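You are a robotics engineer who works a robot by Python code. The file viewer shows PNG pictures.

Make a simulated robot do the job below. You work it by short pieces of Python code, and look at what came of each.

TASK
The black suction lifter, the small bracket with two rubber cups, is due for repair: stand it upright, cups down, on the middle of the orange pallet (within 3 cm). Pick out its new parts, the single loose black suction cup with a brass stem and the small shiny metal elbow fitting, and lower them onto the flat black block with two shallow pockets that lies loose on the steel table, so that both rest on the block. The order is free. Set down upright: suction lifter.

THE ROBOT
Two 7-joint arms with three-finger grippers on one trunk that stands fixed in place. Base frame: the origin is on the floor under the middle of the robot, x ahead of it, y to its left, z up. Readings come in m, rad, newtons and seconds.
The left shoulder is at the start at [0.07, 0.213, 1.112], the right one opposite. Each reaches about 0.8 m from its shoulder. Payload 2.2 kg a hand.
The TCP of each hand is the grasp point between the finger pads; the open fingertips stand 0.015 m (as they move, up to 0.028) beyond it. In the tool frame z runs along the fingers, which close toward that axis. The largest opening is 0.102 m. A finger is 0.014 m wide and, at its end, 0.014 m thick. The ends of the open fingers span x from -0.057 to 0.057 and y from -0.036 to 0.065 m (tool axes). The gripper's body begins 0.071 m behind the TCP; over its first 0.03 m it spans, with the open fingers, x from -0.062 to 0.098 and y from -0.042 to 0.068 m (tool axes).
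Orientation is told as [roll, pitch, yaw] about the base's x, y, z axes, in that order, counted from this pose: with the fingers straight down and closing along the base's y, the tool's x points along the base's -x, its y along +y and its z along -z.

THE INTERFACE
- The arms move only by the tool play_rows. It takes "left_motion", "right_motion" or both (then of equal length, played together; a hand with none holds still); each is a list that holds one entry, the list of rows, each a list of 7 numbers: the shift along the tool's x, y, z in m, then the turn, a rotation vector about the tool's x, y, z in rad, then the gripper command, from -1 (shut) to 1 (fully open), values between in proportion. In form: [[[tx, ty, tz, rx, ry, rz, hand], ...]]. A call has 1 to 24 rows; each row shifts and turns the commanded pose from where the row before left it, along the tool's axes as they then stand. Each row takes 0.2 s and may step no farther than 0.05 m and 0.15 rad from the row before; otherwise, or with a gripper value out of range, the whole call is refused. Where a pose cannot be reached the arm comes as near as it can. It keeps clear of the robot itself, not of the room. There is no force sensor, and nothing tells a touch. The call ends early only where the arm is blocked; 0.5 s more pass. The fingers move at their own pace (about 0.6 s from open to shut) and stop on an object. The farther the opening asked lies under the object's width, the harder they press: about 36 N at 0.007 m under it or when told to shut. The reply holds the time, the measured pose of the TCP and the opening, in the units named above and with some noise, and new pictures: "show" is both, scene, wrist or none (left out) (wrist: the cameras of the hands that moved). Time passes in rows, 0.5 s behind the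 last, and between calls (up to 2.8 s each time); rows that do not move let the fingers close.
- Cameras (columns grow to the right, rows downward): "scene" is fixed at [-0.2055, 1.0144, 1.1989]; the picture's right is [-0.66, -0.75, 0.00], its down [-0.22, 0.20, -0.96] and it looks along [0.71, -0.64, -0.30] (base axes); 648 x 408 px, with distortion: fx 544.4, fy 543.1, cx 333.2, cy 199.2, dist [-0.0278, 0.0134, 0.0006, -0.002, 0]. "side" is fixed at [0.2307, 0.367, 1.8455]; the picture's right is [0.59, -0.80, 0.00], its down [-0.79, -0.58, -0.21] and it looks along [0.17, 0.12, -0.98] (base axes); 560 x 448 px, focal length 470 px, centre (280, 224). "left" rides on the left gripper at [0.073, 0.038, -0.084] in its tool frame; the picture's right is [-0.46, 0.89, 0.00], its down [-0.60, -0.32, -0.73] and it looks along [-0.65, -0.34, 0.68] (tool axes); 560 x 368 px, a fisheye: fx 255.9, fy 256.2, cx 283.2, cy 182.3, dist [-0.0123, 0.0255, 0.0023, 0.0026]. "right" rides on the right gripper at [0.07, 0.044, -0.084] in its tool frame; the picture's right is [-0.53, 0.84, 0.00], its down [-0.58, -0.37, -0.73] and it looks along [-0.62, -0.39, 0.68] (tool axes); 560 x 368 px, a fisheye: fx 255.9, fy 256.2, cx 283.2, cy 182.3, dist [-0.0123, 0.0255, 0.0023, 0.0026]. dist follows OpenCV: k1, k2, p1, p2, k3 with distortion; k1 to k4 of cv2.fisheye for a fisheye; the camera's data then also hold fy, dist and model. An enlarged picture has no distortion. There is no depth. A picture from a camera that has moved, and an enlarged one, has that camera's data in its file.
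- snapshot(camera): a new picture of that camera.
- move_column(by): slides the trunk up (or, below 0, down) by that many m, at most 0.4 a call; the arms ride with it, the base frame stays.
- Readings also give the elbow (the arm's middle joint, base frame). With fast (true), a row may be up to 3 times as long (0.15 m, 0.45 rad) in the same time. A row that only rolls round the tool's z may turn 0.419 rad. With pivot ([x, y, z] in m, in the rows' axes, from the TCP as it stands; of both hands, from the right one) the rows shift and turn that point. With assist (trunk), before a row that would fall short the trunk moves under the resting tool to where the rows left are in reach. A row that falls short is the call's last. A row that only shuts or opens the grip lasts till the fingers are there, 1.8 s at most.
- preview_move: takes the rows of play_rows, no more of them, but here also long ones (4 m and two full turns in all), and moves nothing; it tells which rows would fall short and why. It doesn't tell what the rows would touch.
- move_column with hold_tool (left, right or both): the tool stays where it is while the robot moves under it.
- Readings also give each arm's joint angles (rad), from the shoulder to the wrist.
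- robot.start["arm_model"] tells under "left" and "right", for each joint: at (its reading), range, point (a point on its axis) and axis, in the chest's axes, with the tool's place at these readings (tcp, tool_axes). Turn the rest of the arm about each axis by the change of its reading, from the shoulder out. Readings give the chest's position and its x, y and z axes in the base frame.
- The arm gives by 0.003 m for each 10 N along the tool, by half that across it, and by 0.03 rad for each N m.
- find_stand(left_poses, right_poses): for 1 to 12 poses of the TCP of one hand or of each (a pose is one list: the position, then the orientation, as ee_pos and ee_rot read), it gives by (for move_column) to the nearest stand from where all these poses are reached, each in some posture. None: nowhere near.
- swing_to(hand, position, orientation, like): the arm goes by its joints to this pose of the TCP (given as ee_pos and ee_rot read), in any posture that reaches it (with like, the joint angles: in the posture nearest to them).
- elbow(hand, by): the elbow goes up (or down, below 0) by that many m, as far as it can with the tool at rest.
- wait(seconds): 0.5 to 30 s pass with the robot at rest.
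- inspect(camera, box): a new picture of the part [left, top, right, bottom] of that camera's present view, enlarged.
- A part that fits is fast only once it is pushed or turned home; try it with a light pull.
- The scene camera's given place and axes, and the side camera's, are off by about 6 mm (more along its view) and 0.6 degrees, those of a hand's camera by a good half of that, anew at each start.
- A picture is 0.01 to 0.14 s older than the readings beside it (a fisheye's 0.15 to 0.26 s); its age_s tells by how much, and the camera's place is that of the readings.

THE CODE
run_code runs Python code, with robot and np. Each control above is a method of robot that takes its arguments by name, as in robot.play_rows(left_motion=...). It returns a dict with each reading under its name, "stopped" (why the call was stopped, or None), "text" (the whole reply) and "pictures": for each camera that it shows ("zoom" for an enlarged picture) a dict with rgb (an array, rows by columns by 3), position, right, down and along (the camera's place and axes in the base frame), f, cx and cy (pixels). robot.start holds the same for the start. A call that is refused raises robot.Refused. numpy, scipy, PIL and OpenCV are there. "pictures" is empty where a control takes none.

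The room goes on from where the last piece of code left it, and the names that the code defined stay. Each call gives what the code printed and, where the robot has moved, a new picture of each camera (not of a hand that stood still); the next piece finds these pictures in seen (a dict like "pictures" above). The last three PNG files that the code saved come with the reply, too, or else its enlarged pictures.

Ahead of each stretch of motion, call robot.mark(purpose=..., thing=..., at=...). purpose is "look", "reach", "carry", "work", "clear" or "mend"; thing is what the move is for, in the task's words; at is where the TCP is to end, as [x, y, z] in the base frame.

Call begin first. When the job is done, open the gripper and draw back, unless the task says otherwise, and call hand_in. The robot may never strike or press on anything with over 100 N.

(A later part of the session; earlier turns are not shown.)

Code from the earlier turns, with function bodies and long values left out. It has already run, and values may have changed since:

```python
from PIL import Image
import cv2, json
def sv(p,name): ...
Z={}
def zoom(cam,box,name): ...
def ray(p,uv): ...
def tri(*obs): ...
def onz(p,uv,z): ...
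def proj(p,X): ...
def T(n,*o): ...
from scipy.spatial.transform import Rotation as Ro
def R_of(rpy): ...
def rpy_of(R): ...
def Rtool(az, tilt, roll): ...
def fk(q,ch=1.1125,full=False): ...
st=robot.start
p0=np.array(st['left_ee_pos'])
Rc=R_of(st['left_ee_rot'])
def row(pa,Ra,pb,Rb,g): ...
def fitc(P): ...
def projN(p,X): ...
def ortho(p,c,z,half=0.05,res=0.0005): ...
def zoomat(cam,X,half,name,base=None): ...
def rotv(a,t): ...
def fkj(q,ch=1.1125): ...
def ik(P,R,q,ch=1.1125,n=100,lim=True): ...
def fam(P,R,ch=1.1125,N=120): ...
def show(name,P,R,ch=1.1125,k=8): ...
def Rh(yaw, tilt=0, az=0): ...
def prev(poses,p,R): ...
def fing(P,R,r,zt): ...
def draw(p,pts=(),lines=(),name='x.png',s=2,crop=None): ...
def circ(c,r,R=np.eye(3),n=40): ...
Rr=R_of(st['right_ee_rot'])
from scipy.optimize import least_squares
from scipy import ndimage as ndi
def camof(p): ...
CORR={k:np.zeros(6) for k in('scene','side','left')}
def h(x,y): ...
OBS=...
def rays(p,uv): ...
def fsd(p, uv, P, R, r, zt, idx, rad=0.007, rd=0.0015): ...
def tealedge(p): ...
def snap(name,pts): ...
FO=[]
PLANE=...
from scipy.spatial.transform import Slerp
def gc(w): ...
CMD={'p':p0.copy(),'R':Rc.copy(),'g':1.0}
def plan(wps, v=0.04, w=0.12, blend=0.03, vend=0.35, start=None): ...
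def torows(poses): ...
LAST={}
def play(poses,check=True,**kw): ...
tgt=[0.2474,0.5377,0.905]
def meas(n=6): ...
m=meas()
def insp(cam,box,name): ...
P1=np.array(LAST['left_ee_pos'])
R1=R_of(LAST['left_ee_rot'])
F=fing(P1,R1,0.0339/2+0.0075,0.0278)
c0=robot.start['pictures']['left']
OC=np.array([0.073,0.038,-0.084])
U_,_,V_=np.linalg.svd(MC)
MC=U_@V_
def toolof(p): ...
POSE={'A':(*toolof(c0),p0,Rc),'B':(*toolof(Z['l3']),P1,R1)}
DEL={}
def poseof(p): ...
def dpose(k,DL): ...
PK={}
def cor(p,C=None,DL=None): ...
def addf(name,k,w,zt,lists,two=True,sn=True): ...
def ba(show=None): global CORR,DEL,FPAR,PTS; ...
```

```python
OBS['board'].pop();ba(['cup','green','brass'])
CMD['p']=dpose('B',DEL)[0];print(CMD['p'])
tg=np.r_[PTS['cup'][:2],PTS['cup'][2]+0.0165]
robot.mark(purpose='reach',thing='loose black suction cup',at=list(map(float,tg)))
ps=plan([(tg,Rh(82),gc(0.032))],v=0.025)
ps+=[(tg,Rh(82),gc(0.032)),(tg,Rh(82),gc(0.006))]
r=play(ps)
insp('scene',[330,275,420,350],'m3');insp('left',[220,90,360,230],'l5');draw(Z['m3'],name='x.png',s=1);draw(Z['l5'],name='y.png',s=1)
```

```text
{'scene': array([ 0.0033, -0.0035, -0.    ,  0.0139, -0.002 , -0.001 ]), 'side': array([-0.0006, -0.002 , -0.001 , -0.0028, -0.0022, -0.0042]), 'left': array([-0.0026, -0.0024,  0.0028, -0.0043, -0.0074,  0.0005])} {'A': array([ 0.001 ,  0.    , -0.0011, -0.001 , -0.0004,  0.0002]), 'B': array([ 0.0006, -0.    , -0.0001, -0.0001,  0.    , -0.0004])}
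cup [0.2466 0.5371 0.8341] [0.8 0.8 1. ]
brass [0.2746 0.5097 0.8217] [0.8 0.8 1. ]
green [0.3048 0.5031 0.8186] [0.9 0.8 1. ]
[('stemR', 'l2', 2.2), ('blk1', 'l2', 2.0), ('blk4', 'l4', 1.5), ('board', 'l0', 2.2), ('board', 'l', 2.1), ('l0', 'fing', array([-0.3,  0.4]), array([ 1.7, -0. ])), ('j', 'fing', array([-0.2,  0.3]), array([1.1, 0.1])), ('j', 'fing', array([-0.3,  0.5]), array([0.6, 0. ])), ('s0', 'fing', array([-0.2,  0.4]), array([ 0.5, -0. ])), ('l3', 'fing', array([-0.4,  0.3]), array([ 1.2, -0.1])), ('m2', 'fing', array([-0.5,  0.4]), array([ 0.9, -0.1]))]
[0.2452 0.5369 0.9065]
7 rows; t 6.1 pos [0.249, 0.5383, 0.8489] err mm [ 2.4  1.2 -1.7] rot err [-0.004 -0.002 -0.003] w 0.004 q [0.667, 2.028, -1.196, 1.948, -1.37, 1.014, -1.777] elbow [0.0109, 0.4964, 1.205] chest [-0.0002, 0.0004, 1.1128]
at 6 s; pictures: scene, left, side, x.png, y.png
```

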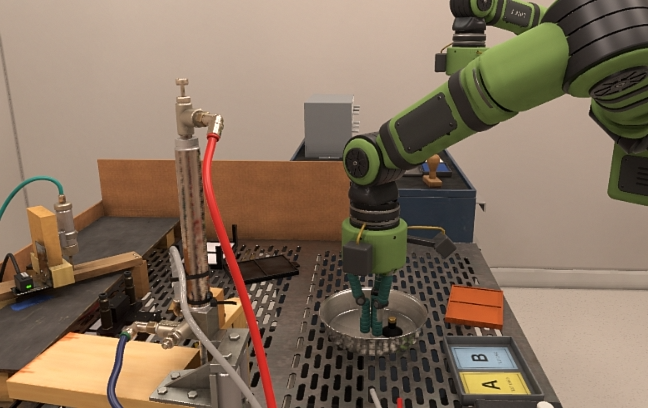

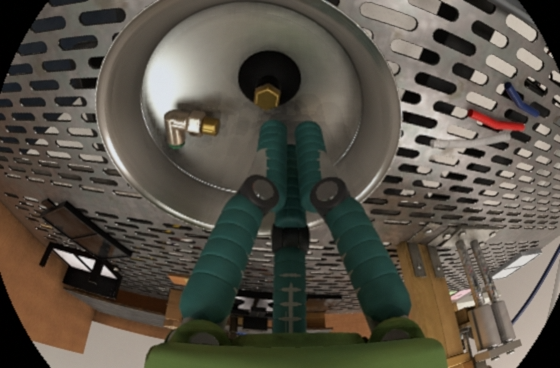

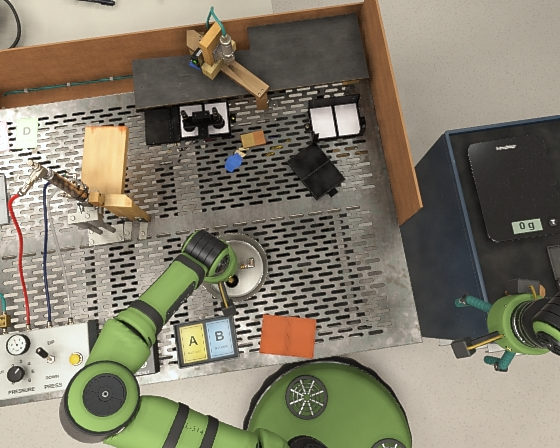

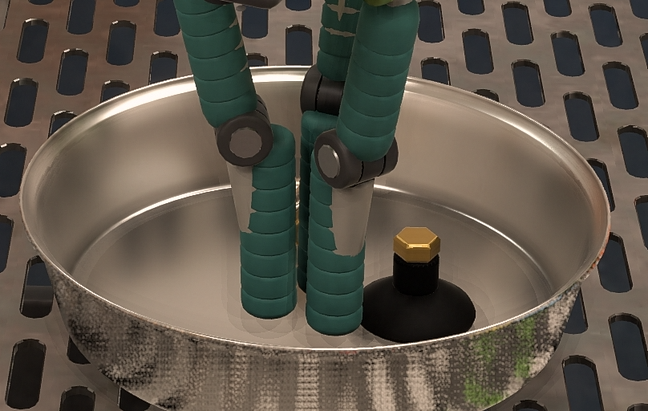

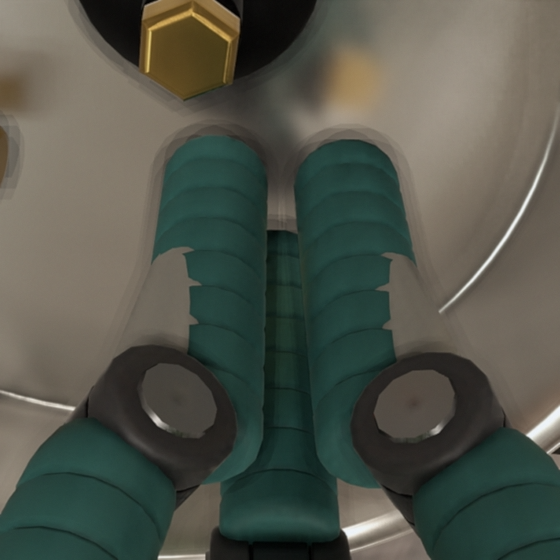

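```python
insp('left',[150,20,350,180],'l6');insp('side',[205,245,265,300],'n2')
P2=np.array(LAST['left_ee_pos']);R2=R_of(LAST['left_ee_rot']);POSE['C']=(*toolof(Z['l6']),P2,R2);print(POSE['C'][0],rpy_of(POSE['C'][1]),P2)
Pm=(POSE['C'][0]+P2)/2
F=fing(Pm,R2,0.004/2+0.008,0.027)
draw(cor(Z['m3']),[],[circ(c+[0,0,hh],0.007) for c in F for hh in (0,0.02)],'x.png')
draw(cor(Z['l6']),[PTS['brass'],PTS['green']],[circ(c+[0,0,hh],0.007) for c in F for hh in (0,0.02)],'y.png')
draw(Z['n2'],name='z.png')
```

```text
[0.2479 0.5372 0.8498] [-0.0026  0.0042  1.4291] [0.249  0.5383 0.8489]
at 6 s; pictures: x.png, y.png, z.png
```

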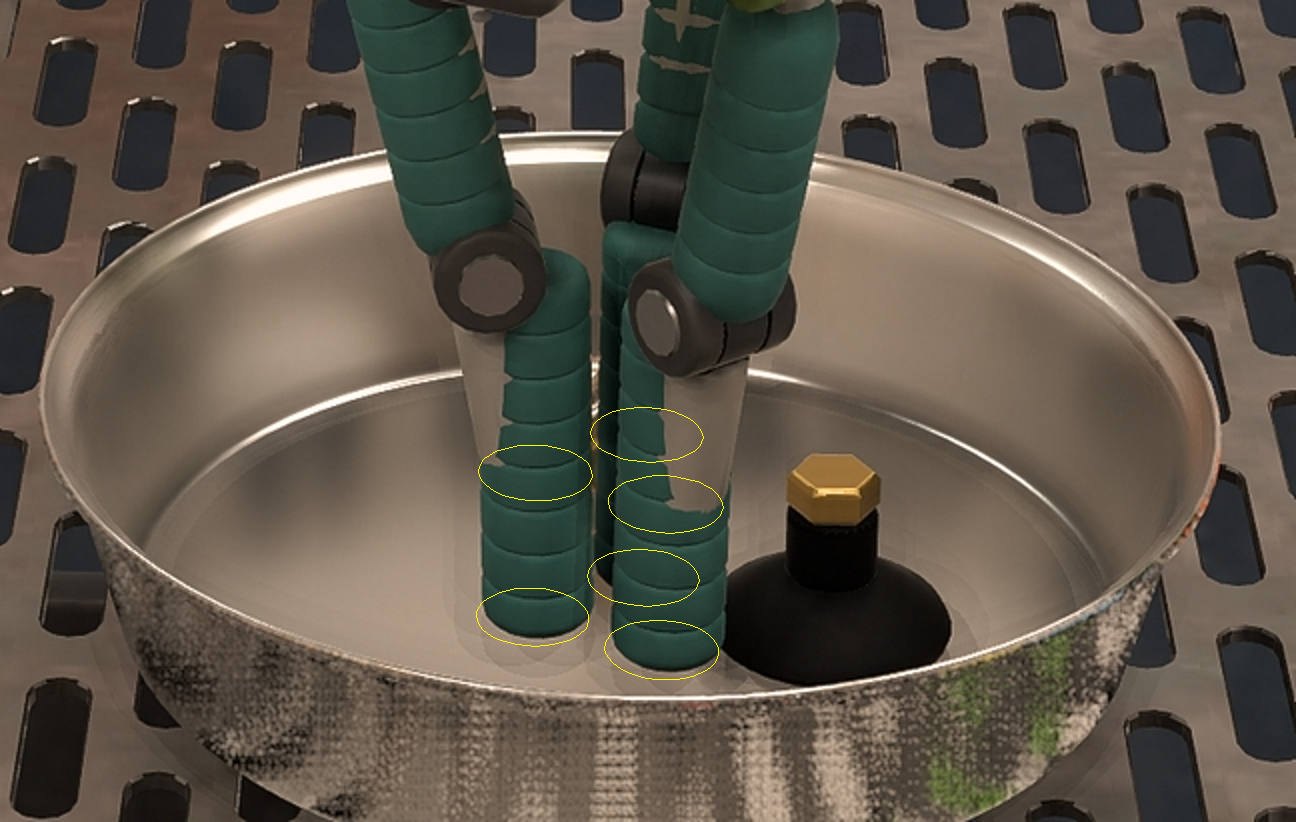

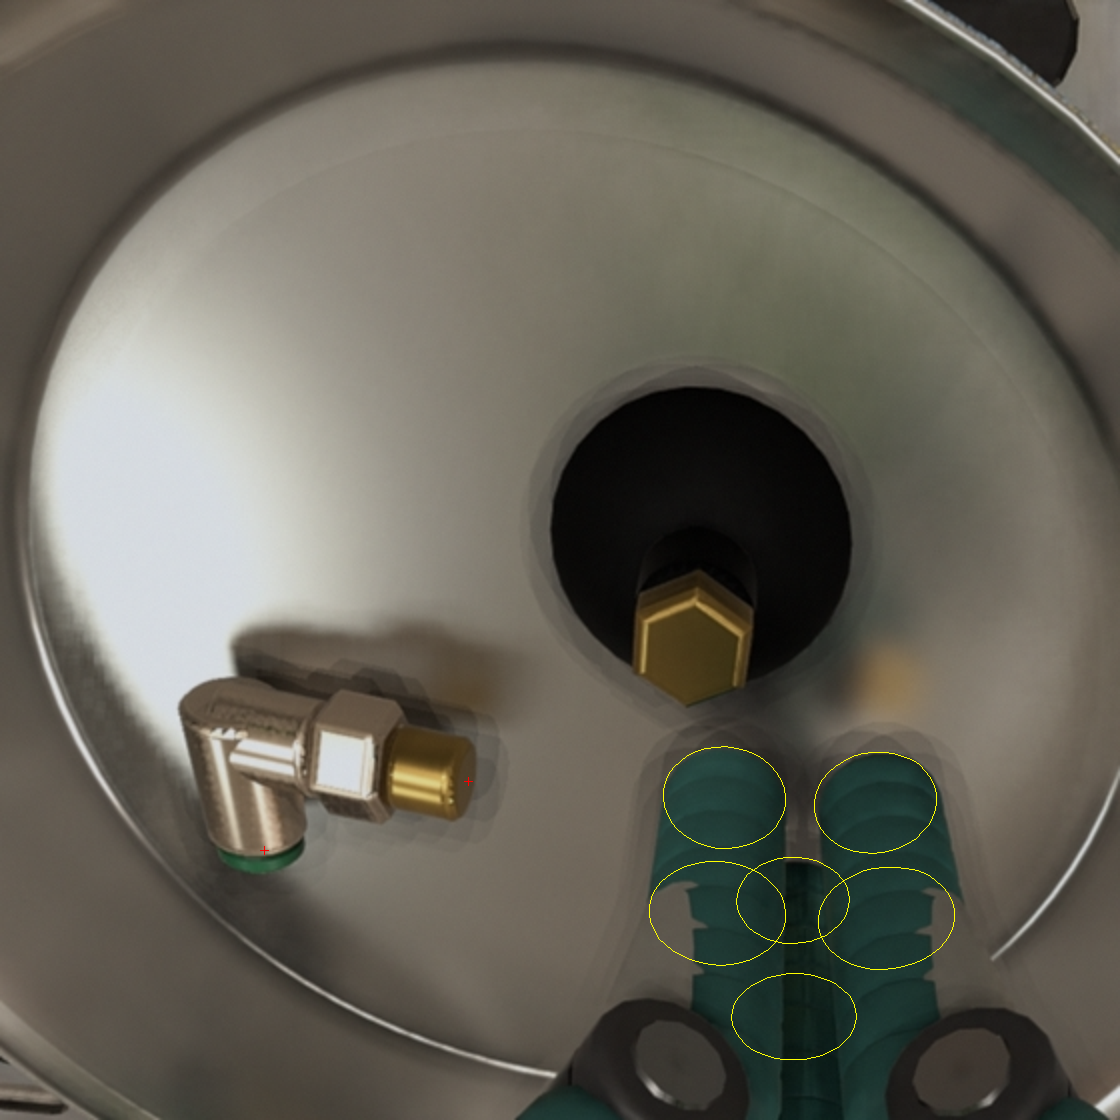

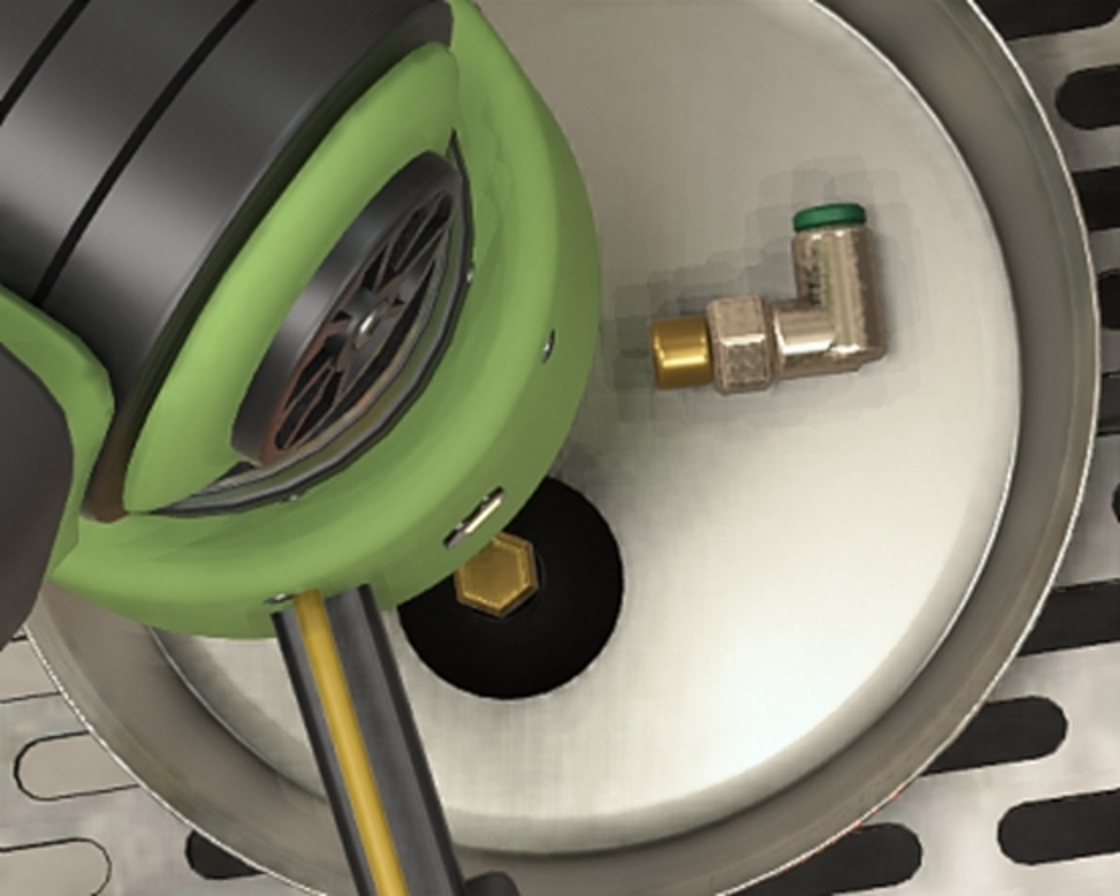

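```python
addf('l6','C',0.005,0.0268,{2:[(657,850),(668,775),(722,745),(786,810),(785,900),(780,1060)],0:[(818,810),(822,900),(835,1060),(880,753),(935,790),(953,860)]})
addf('m3','C',0.005,0.0268,{1:[(481,490),(483,600),(589,350),(590,560),(535,637)],0:[(617,480),(612,620),(729,530),(724,630),(665,669)]})
OBS['cup2']=[('m3',h(833,474)),('l6',h(693,651)),('n2',h(497,573))]
OBS['cup2base']=[('m3',h(836,628)),('l6',h(701,537)),('n2',h(511,587))]
OBS['brass'].append(('l6',h(459,779)))
ba(['cup','cup2','cup2base','brass','green'])
print('hand',dpose('C',DEL)[0],FPAR)
c=PTS['cup2'];p=cor(Z['m3'])
for z in np.arange(0.808,0.836,0.003): print(round(z,3),(projN(p,[c[0],c[1],z])[0]+0.25)*2)
for z in (0.809,0.811,0.813):
    print(z,fitc([onz(cor(Z['l6']),h(*uv),z) for uv in [(30,480),(540,62),(150,180),(900,170),(130,830),(480,1058),(1000,950)]]),fitc([onz(cor(Z['n2']),h(*uv),z) for uv in [(1020,410),(560,852),(880,735),(900,70),(300,775),(160,635)]]))
```

```text
{'scene': array([ 0.003 , -0.0029, -0.0011,  0.0143, -0.002 , -0.0007]), 'side': array([-0.001 , -0.002 , -0.0017, -0.0025, -0.0016, -0.0038]), 'left': array([-0.0025, -0.0026,  0.0029, -0.0048, -0.0075,  0.0006])} {'A': array([ 0.0011,  0.0001, -0.0012, -0.0009, -0.0004,  0.    ]), 'B': array([ 0.0008,  0.0001, -0.0003, -0.0001, -0.0002, -0.0004]), 'C': array([ 0.0003,  0.0004, -0.0001,  0.0001,  0.0002,  0.0001])}
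cup [0.2468 0.5373 0.8335] [0.7 0.7 0.8]
brass [0.2751 0.5097 0.8211] [0.7 0.6 0.8]
green [0.3051 0.5033 0.818 ] [0.7 0.7 0.9]
cup2 [0.2394 0.5075 0.8339] [0.7 0.7 0.9]
cup2base [0.239 0.507 0.812] [0.7 0.7 0.9]
[('stemR', 'l2', 2.4), ('blk1', 'l2', 2.1), ('blk4', 'l4', 1.6), ('board', 'l0', 2.2), ('board', 'l', 2.0), ('l0', 'fing', array([-0.3,  0.4]), array([1.7, 0.1])), ('j', 'fing', array([-0.2,  0.3]), array([1.2, 0.2])), ('j', 'fing', array([-0.3,  0.6]), array([0.7, 0.1])), ('s0', 'fing', array([-0.3,  0.4]), array([ 0.5, -0. ])), ('l3', 'fing', array([-0.3,  0.3]), array([1.3, 0.1])), ('m2', 'fing', array([-0.5,  0.4]), array([1. , 0.1])), ('l6', 'fing', array([-0.4,  0.2]), array([ 0.8, -0.2])), ('m3', 'fing', array([-0.5,  0.4]), array([ 0.6, -0.3]))]
hand [0.2482 0.5377 0.8497] [[ 0.0017  0.0001]
 [ 0.0012  0.0002]
 [ 0.0007  0.0001]
 [ 0.0005 -0.    ]
 [ 0.0013  0.0001]
 [ 0.001   0.0001]
 [ 0.0008 -0.0002]
 [ 0.0006 -0.0003]]
0.808 [829.2375 656.584 ]
0.811 [829.9577 635.6556]
0.814 [830.6795 614.6799]
0.817 [831.403  593.6569]
0.82 [832.1281 572.5864]
0.823 [832.8549 551.4682]
0.826 [833.5833 530.3022]
0.829 [834.3133 509.0881]
0.832 [835.045  487.8259]
0.835 [835.7784 466.5154]
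0.809 (array([0.2655, 0.5202]), np.float64(0.06451102236727335)) (array([0.2647, 0.5184]), np.float64(0.0628783292745723))
0.811 (array([0.2645, 0.5194]), np.float64(0.063444596406046)) (array([0.2646, 0.5181]), np.float64(0.06275724603772058))
0.813 (array([0.2634, 0.5185]), np.float64(0.062378170444820615)) (array([0.2645, 0.5178]), np.float64(0.06263616280085721))
at 6 s; pictures: none, as the robot has not moved
```

```python
CMD['p']=np.array([0.2484,0.5378,0.8495]);c=(PTS['cup2'][:2]+PTS['cup2base'][:2])/2
tg=np.r_[c,0.8535]
robot.mark(purpose='mend',thing='loose black suction cup',at=list(map(float,tg)))
ps=plan([([0.2484,0.5378,0.871],Rh(82),gc(0.018)),(np.r_[c,0.873],Rh(82),gc(0.036)),(tg,Rh(82),gc(0.036))],v=0.02,blend=0.012)
ps+=[(tg,Rh(82),gc(0.036)),(tg,Rh(82),gc(0.028)),(tg,Rh(82),gc(0.022))]
r=play(ps)
insp('scene',[345,285,425,345],'m4');insp('left',[220,70,360,210],'l7');draw(Z['m4'],name='x.png',s=2);draw(Z['l7'],name='y.png',s=1)
```

```text
9 rows; t 8.7 pos [0.2392, 0.5075, 0.8523] err mm [-0.   0.2 -1.2] rot err [-0.003 -0.003 -0.003] w 0.0198 q [0.656, 2.08, -1.196, 2.087, -1.412, 0.977, -1.67] elbow [0.0035, 0.4894, 1.2171] chest [-0.0002, 0.0004, 1.1128]
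at 9 s; pictures: scene, left, side, x.png, y.png
```

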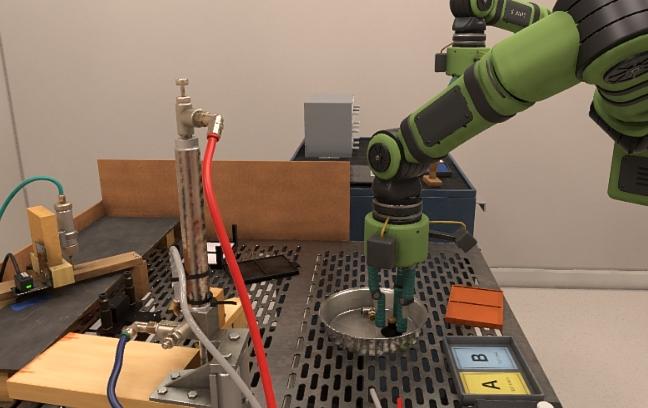

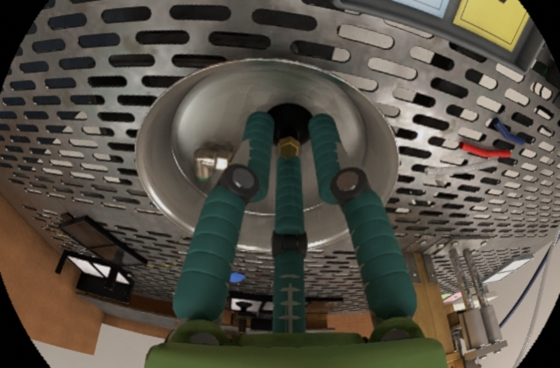

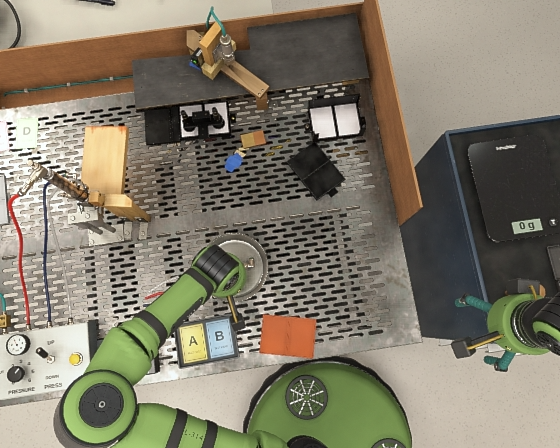

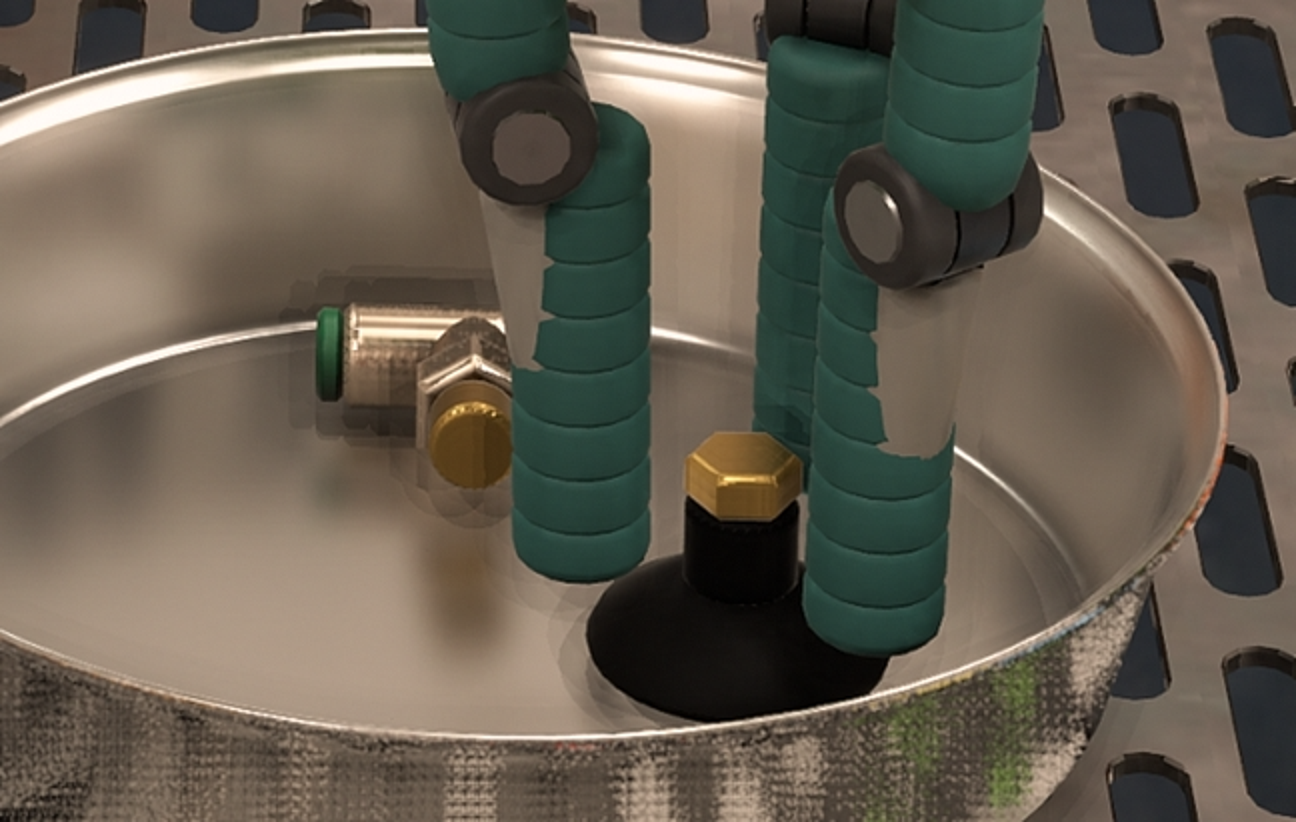

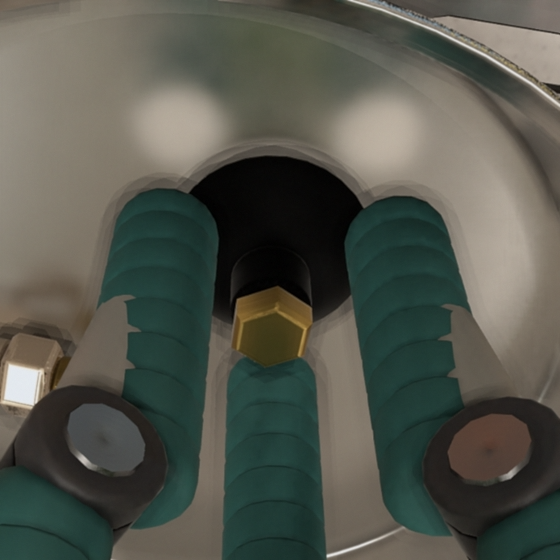

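```python
P,R=CMD['p'],CMD['R']
r=play([(P,R,gc(w)) for w in (0.0185,0.015,0.0115)],check=False)
insp('scene',[360,295,420,340],'m4');insp('left',[240,90,340,190],'l7');draw(Z['m4'],name='x.png',s=1);draw(Z['l7'],name='y.png',s=1)
```

```text
3 rows; t 9.5 pos [0.2393, 0.5075, 0.8525] err mm [ 0.1  0.2 -1. ] rot err [-0.003 -0.003 -0.003] w 0.0089 q [0.656, 2.08, -1.196, 2.087, -1.412, 0.977, -1.67] elbow [0.0035, 0.4894, 1.2171] chest [-0.0002, 0.0003, 1.1128]
at 10 s; pictures: scene, left, side, x.png, y.png
```

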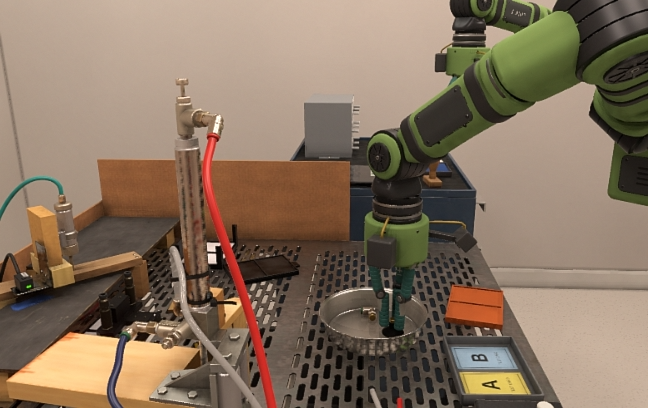

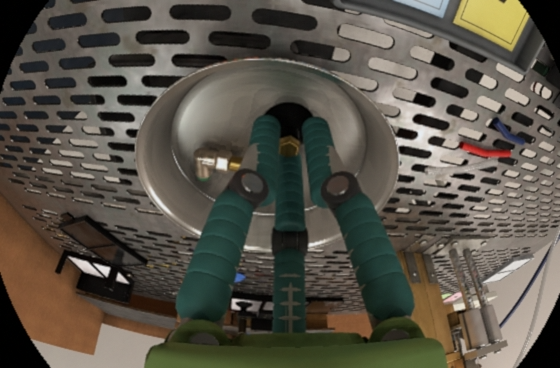

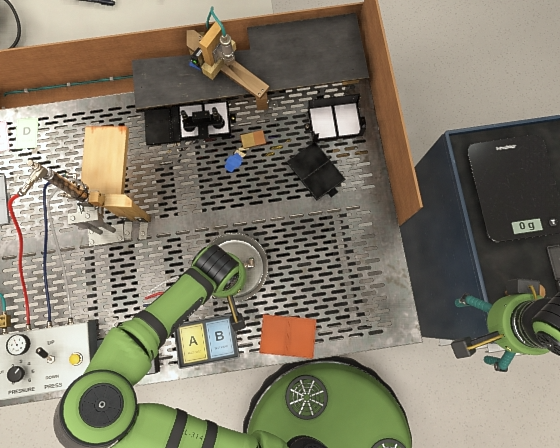

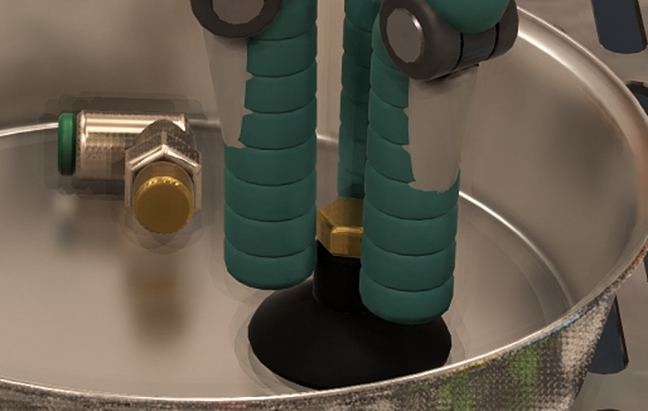

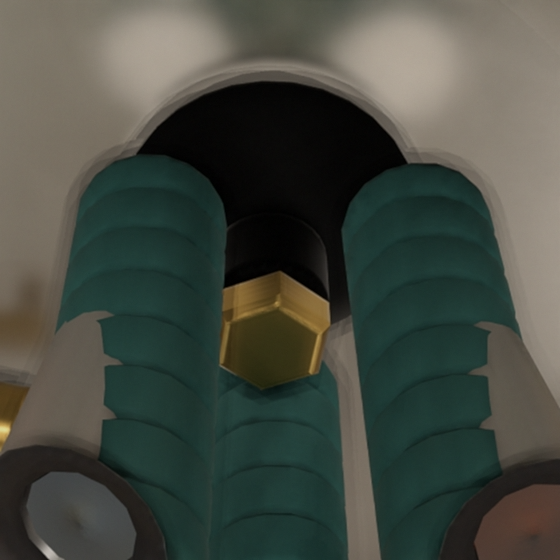

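```python
insp('scene',[360,295,420,340],'m4');insp('left',[240,90,340,190],'l7');draw(Z['m4'],name='x.png',s=1);print(Z['l7']['age_s'])
Pm=(toolof(Z['l7'])[0]+np.array(LAST['left_ee_pos']))/2;F=fing(Pm,toolof(Z['l7'])[1],0.0089/2+0.008,0.0268)
draw(cor(Z['l7']),[PTS['cup2']],[circ(c+[0,0,hh],0.007) for c in F for hh in (0,0.02)],'y.png',s=1)
```

```text
0.22
at 10 s; pictures: x.png, y.png
```

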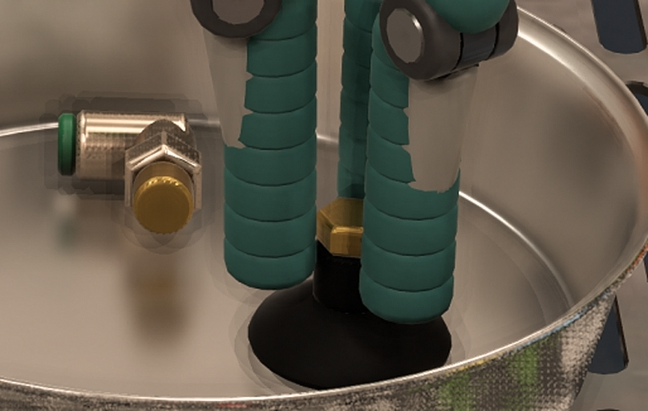

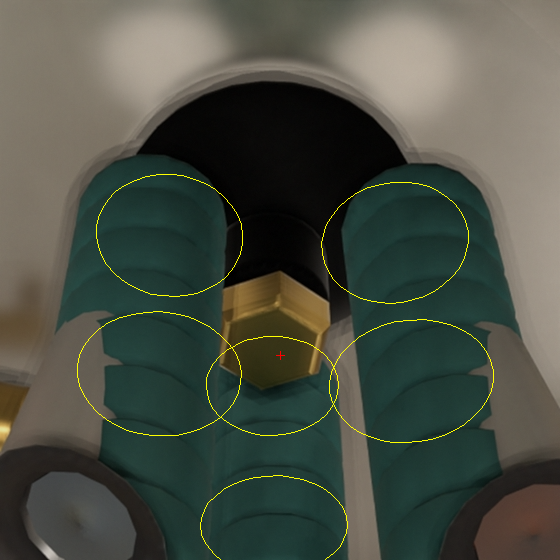

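```python
r=play([(P,R,gc(0.0084))]*2,check=False)
insp('scene',[360,295,420,340],'m4');insp('left',[240,90,340,190],'l7');draw(Z['m4'],name='x.png',s=1);draw(Z['l7'],name='y.png',s=1)
```

```text
2 rows; t 10.3 pos [0.2393, 0.5075, 0.8524] err mm [ 0.1  0.2 -1.1] rot err [-0.003 -0.003 -0.003] w 0.0085 q [0.656, 2.08, -1.196, 2.087, -1.412, 0.977, -1.67] elbow [0.0035, 0.4894, 1.2171] chest [-0.0002, 0.0004, 1.1128]
at 10 s; pictures: scene, side, x.png, y.png
```

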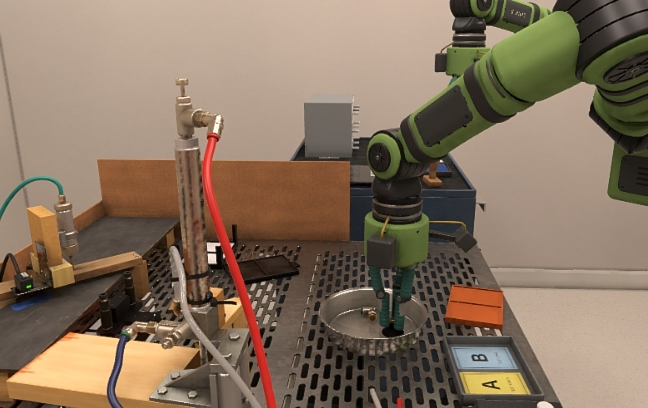

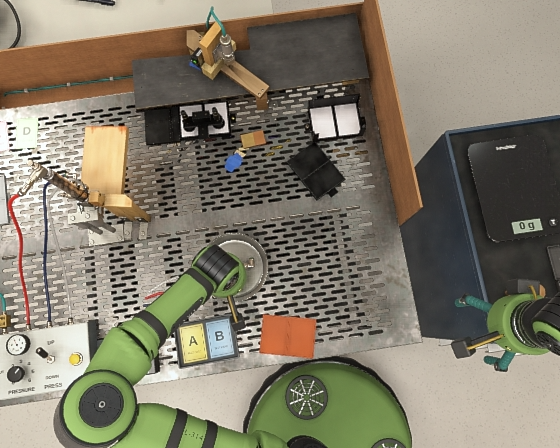

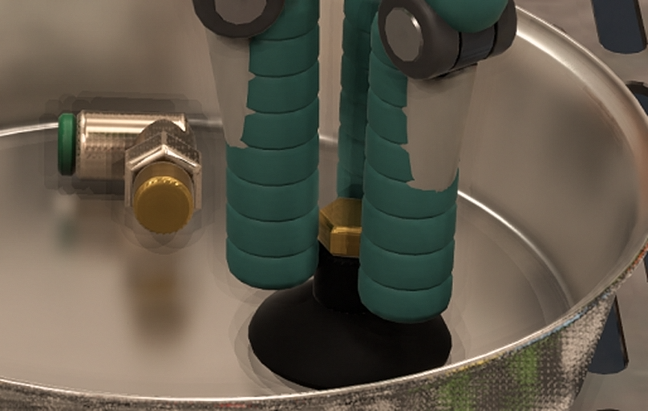

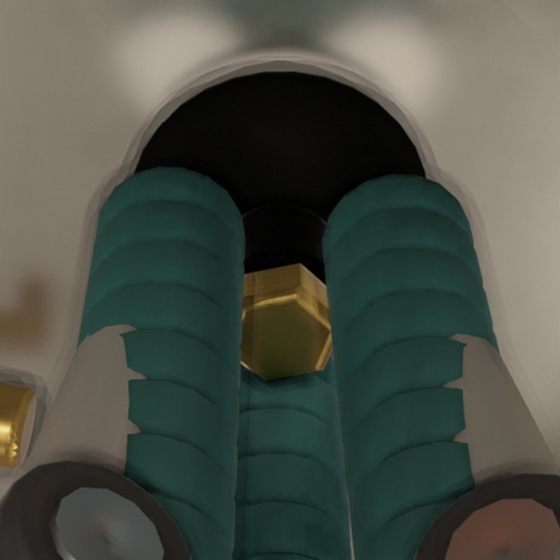

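```python
B=[PTS['blk%d'%i] for i in (1,2,3,4)];print(B)
pk2=(B[0]+B[1])/2*0.25+(B[2]+B[3])/2*0.75;pk1=(B[0]+B[1])/2*0.75+(B[2]+B[3])/2*0.25;print(pk1,pk2)
g=CMD['g'];tg=np.r_[pk2[:2]+[-0.004,0.001],0.862]
robot.mark(purpose='carry',thing='loose black suction cup',at=[float(tg[0]),float(tg[1]),0.845])
ps=plan([([0.2392,0.5073,0.902],Rh(82),g),([0.49,0.486,0.897],Rh(82),g),(tg,Rh(82),g)],v=0.035,blend=0.04)
ps+=[ps[-1]]
r=play(ps)
insp('scene',[225,225,315,295],'m5');insp('left',[140,20,420,220],'l8');draw(Z['m5'],name='x.png',s=2);draw(Z['l8'],name='y.png',s=2)
```

```text
[array([0.5336, 0.5756, 0.8055]), array([0.6145, 0.552 , 0.8057]), array([0.5816, 0.4417, 0.8057]), array([0.5009, 0.4658, 0.8055])]
[0.5659 0.5363 0.8056] [0.5495 0.4813 0.8056]
14 rows; t 13.5 pos [0.5445, 0.482, 0.8605] err mm [-1.  -0.3 -1.5] rot err [-0.004 -0.    -0.003] w 0.0085 q [1.117, 0.841, -0.712, 0.902, -2.122, 1.758, -1.834] elbow [0.2759, 0.4245, 1.0395] chest [-0.0002, 0.0004, 1.1128]
at 13 s; pictures: scene, left, side, x.png, y.png
```

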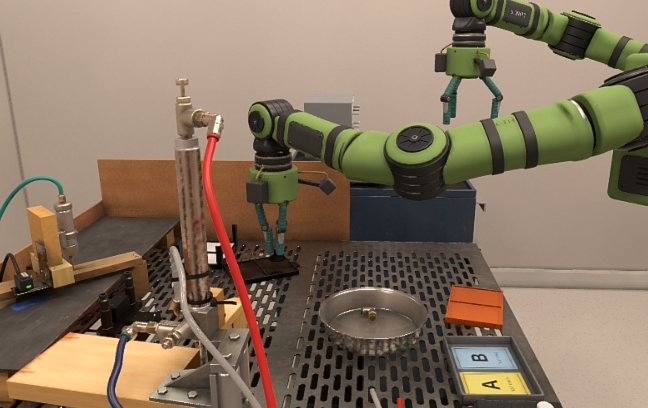

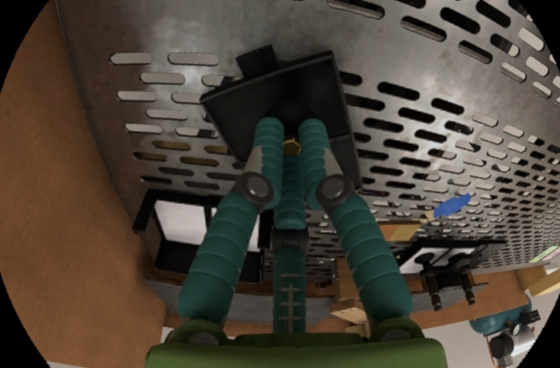

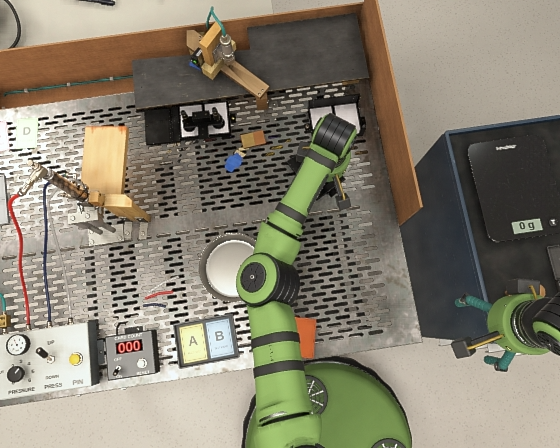

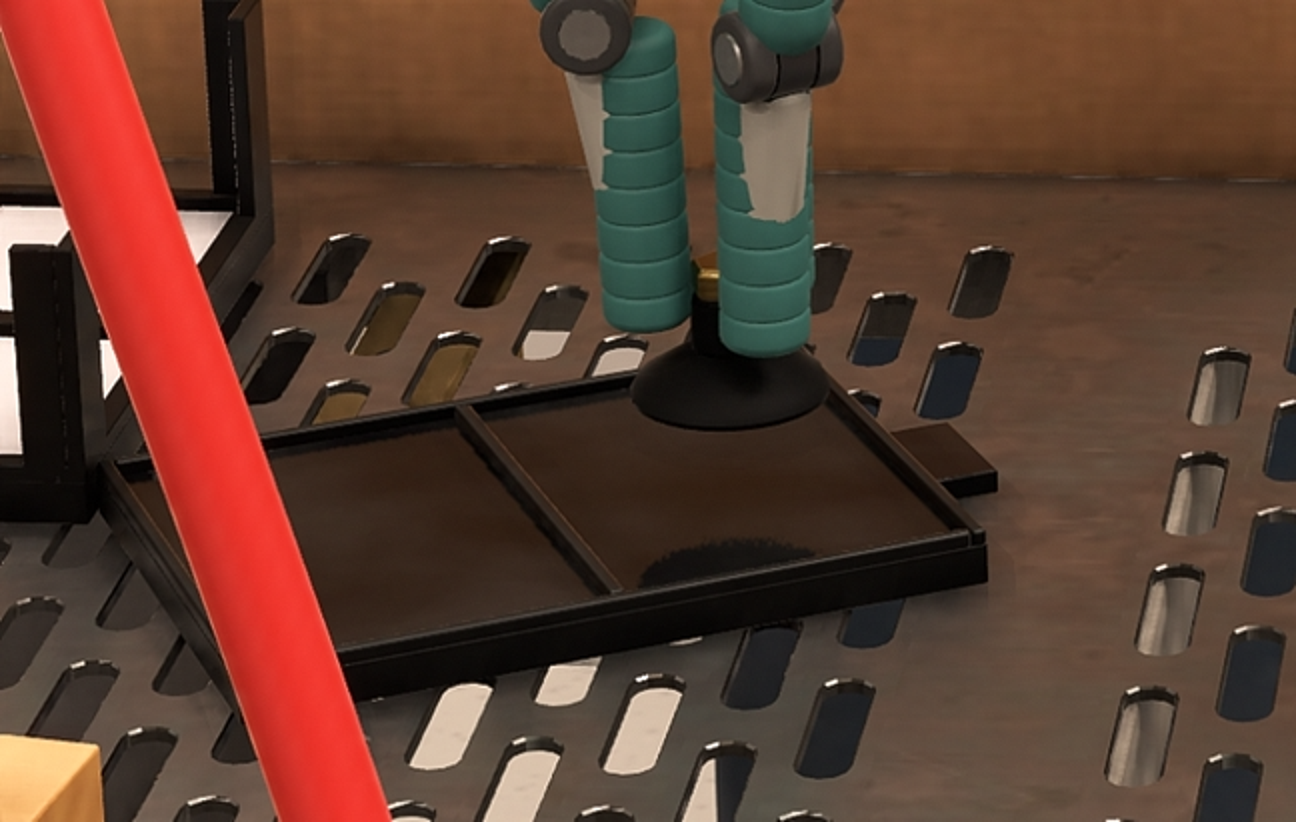

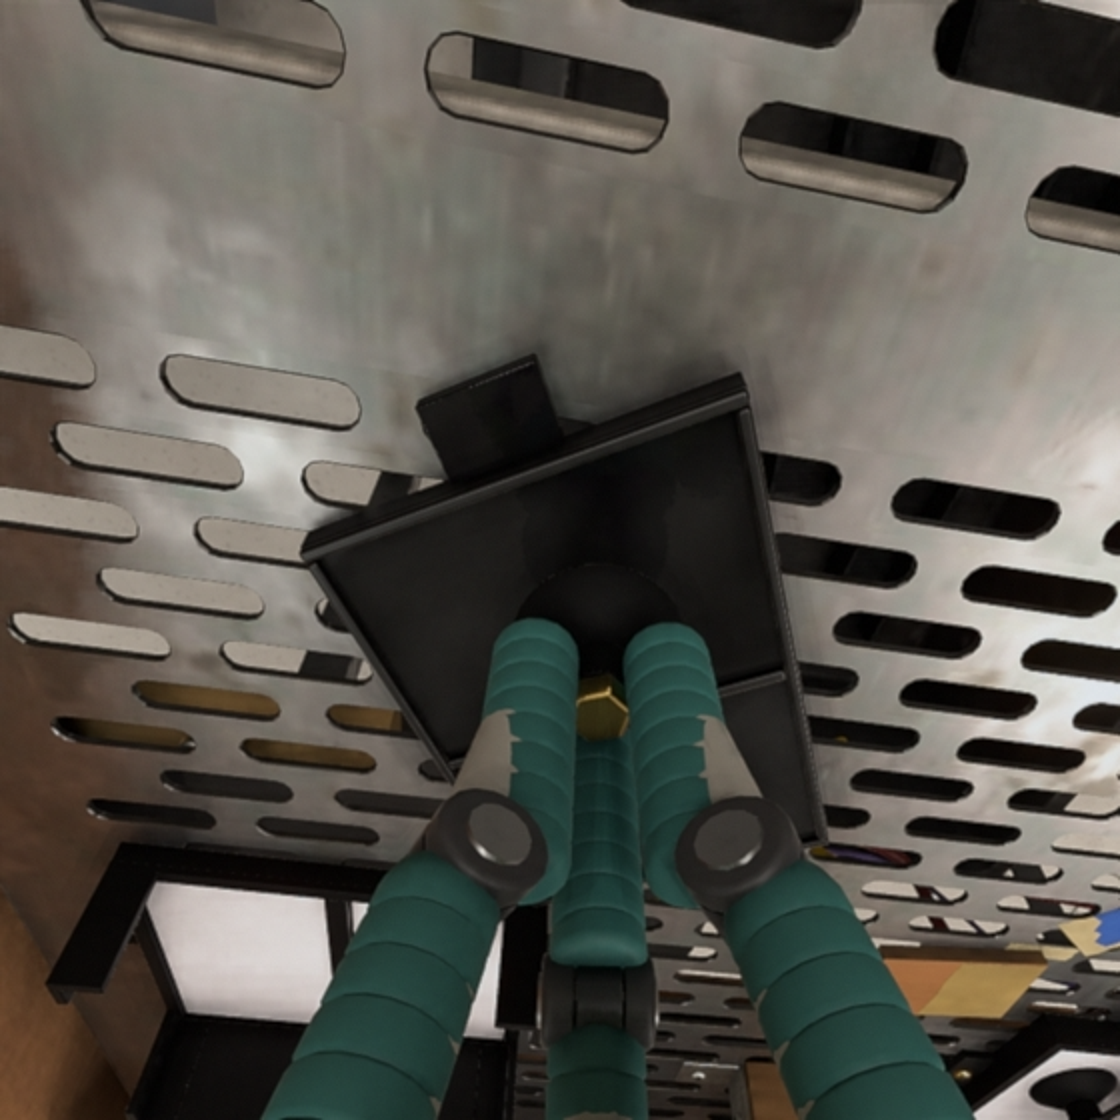

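```python
insp('left',[385,225,515,320],'l9');draw(Z['l9'],name='x.png')
POSE['D']=(*toolof(Z['l8']),np.array(LAST['left_ee_pos']),R_of(LAST['left_ee_rot']));print(POSE['D'][0],POSE['D'][2])
addf('m5','D',0.0095,0.0268,{1:[(598,210),(603,300),(678,60),(688,240),(647,331)],0:[(716,150),(720,310),(811,300),(766,357)]})
addf('l8','D',0.0095,0.0268,{2:[(488,680),(530,618),(578,670),(573,840)],0:[(624,680),(640,850),(670,622),(713,670)]})
OBS['blk4']=[('c',(249,430)),('m5',h(986,532)),('l8',h(748,403)),('l4',h(385,297))]
OBS['blk3'].append(('l8',h(302,558)));OBS['blk1'].append(('l8',h(828,840)))
OBS['div']=[('m5',h(618,591)),('l8',h(784,677)),('s1',h(458,362))]
PLANE[1].append('div')
ba(['blk1','blk2','blk3','blk4','div','cup2base','green','brass'])
```

```text
[0.5449 0.4816 0.8608] [0.5445 0.482  0.8605]
{'scene': array([ 0.0033, -0.0031, -0.0018,  0.0144, -0.0026,  0.001 ]), 'side': array([-0.0024, -0.001 , -0.0033, -0.0009, -0.    , -0.0043]), 'left': array([-0.0028, -0.0028,  0.0019, -0.0071, -0.0062,  0.001 ])} {'A': array([ 0.0012, -0.0002, -0.0012, -0.0011, -0.0011, -0.0003]), 'B': array([ 0.0011,  0.0002, -0.0003, -0.0002, -0.0006, -0.0003]), 'C': array([ 0.0006,  0.0006, -0.0001,  0.0001,  0.0002,  0.0001]), 'D': array([-0.0008,  0.0004, -0.0003, -0.0003,  0.0007,  0.0002])}
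blk1 [0.535  0.5757 0.806 ] [1.  0.8 0.9]
blk2 [0.6154 0.5523 0.8063] [1.2 0.9 0.9]
blk3 [0.5829 0.4419 0.8063] [1.  0.7 0.9]
blk4 [0.5024 0.4659 0.8064] [1.  0.8 0.8]
brass [0.2756 0.5097 0.821 ] [0.6 0.6 0.8]
green [0.3057 0.5034 0.8179] [0.7 0.6 0.8]
cup2base [0.2395 0.507  0.8118] [0.6 0.6 0.8]
div [0.5223 0.5198 0.8064] [0.8 0.8 0.8]
[('palNR', 'l2', 1.3), ('stemR', 'l2', 2.4), ('blk1', 'l2', 2.0), ('blk4', 'l8', 1.5), ('blk4', 'l4', 2.2), ('board', 'l0', 2.4), ('board', 'l', 2.6), ('l0', 'fing', array([-0.3,  0.4]), array([2.2, 0.2])), ('j', 'fing', array([-0.2,  0.3]), array([1.2, 0.1])), ('j', 'fing', array([-0.3,  0.6]), array([0.7, 0.1])), ('s0', 'fing', array([-0.5,  0.5]), array([ 0.5, -0.1])), ('l3', 'fing', array([-0.3,  0.3]), array([1.5, 0.1])), ('m2', 'fing', array([-0.4,  0.4]), array([1. , 0.1])), ('l6', 'fing', array([-0.4,  0.2]), array([ 0.9, -0.2])), ('m3', 'fing', array([-0.5,  0.4]), array([ 0.6, -0.2])), ('m5', 'fing', array([-0.6,  0.6]), array([ 0.9, -0.5])), ('l8', 'fing', array([-0.1,  0.3]), array([0.9, 0.2]))]
at 13 s; pictures: x.png
```

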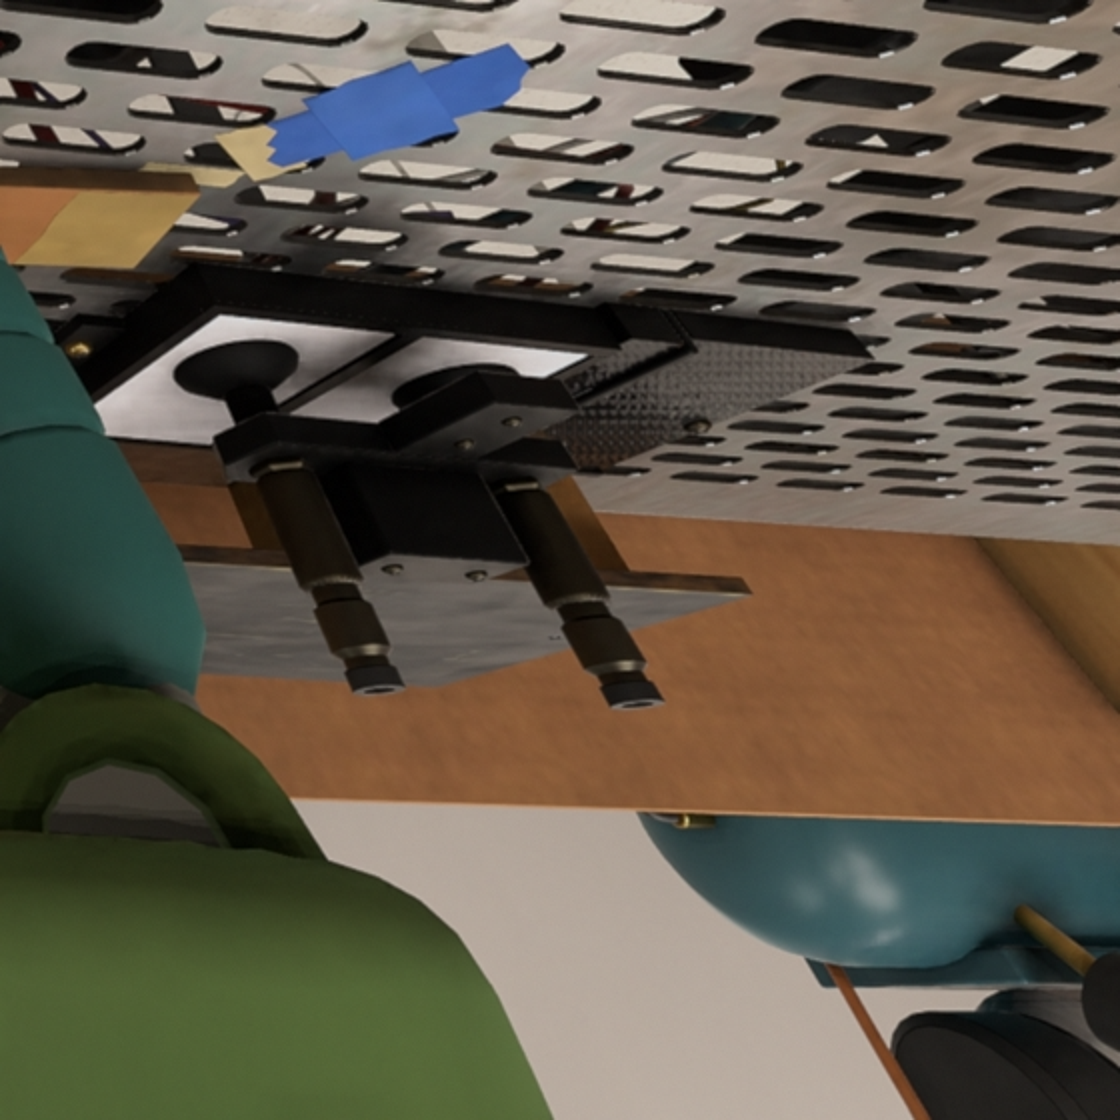

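```python
insp('left',[412,238,490,316],'l10');Image.fromarray(np.clip((Z['l10']['rgb']/255.)**0.55*255,0,255).astype('uint8')).resize((1120,1120),Image.BICUBIC).save('x.png')
cb=np.array([0.2900,0.4990])
ims=[ortho(cor(Z[k]),cb,0.8185,0.045,0.00015) for k in('n2','l6')]
im=Image.fromarray(np.hstack(ims));im.save('y.png')
def o2w(u,v,c=cb,half=0.045,res=0.00015):n=2*half/res;return np.array([c[0]-(v-n/2)*res,c[1]-(u-n/2)*res])
for z in (0.8105,0.8118):
    print(z,fitc([onz(cor(Z['l6']),h(*uv),z) for uv in [(30,480),(540,62),(150,180),(900,170),(130,830),(480,1058),(1000,950)]]),fitc([onz(cor(Z['n2']),h(*uv),z) for uv in [(1020,410),(560,852),(880,735),(900,70),(300,775),(160,635)]]))
```

```text
0.8105 (array([0.2652, 0.5197]), np.float64(0.06418006577268061)) (array([0.2652, 0.5182]), np.float64(0.06286640550324593))
0.8118 (array([0.2645, 0.5192]), np.float64(0.06348545764722738)) (array([0.2651, 0.518 ]), np.float64(0.06278770042004117))
at 13 s; pictures: x.png, y.png
```

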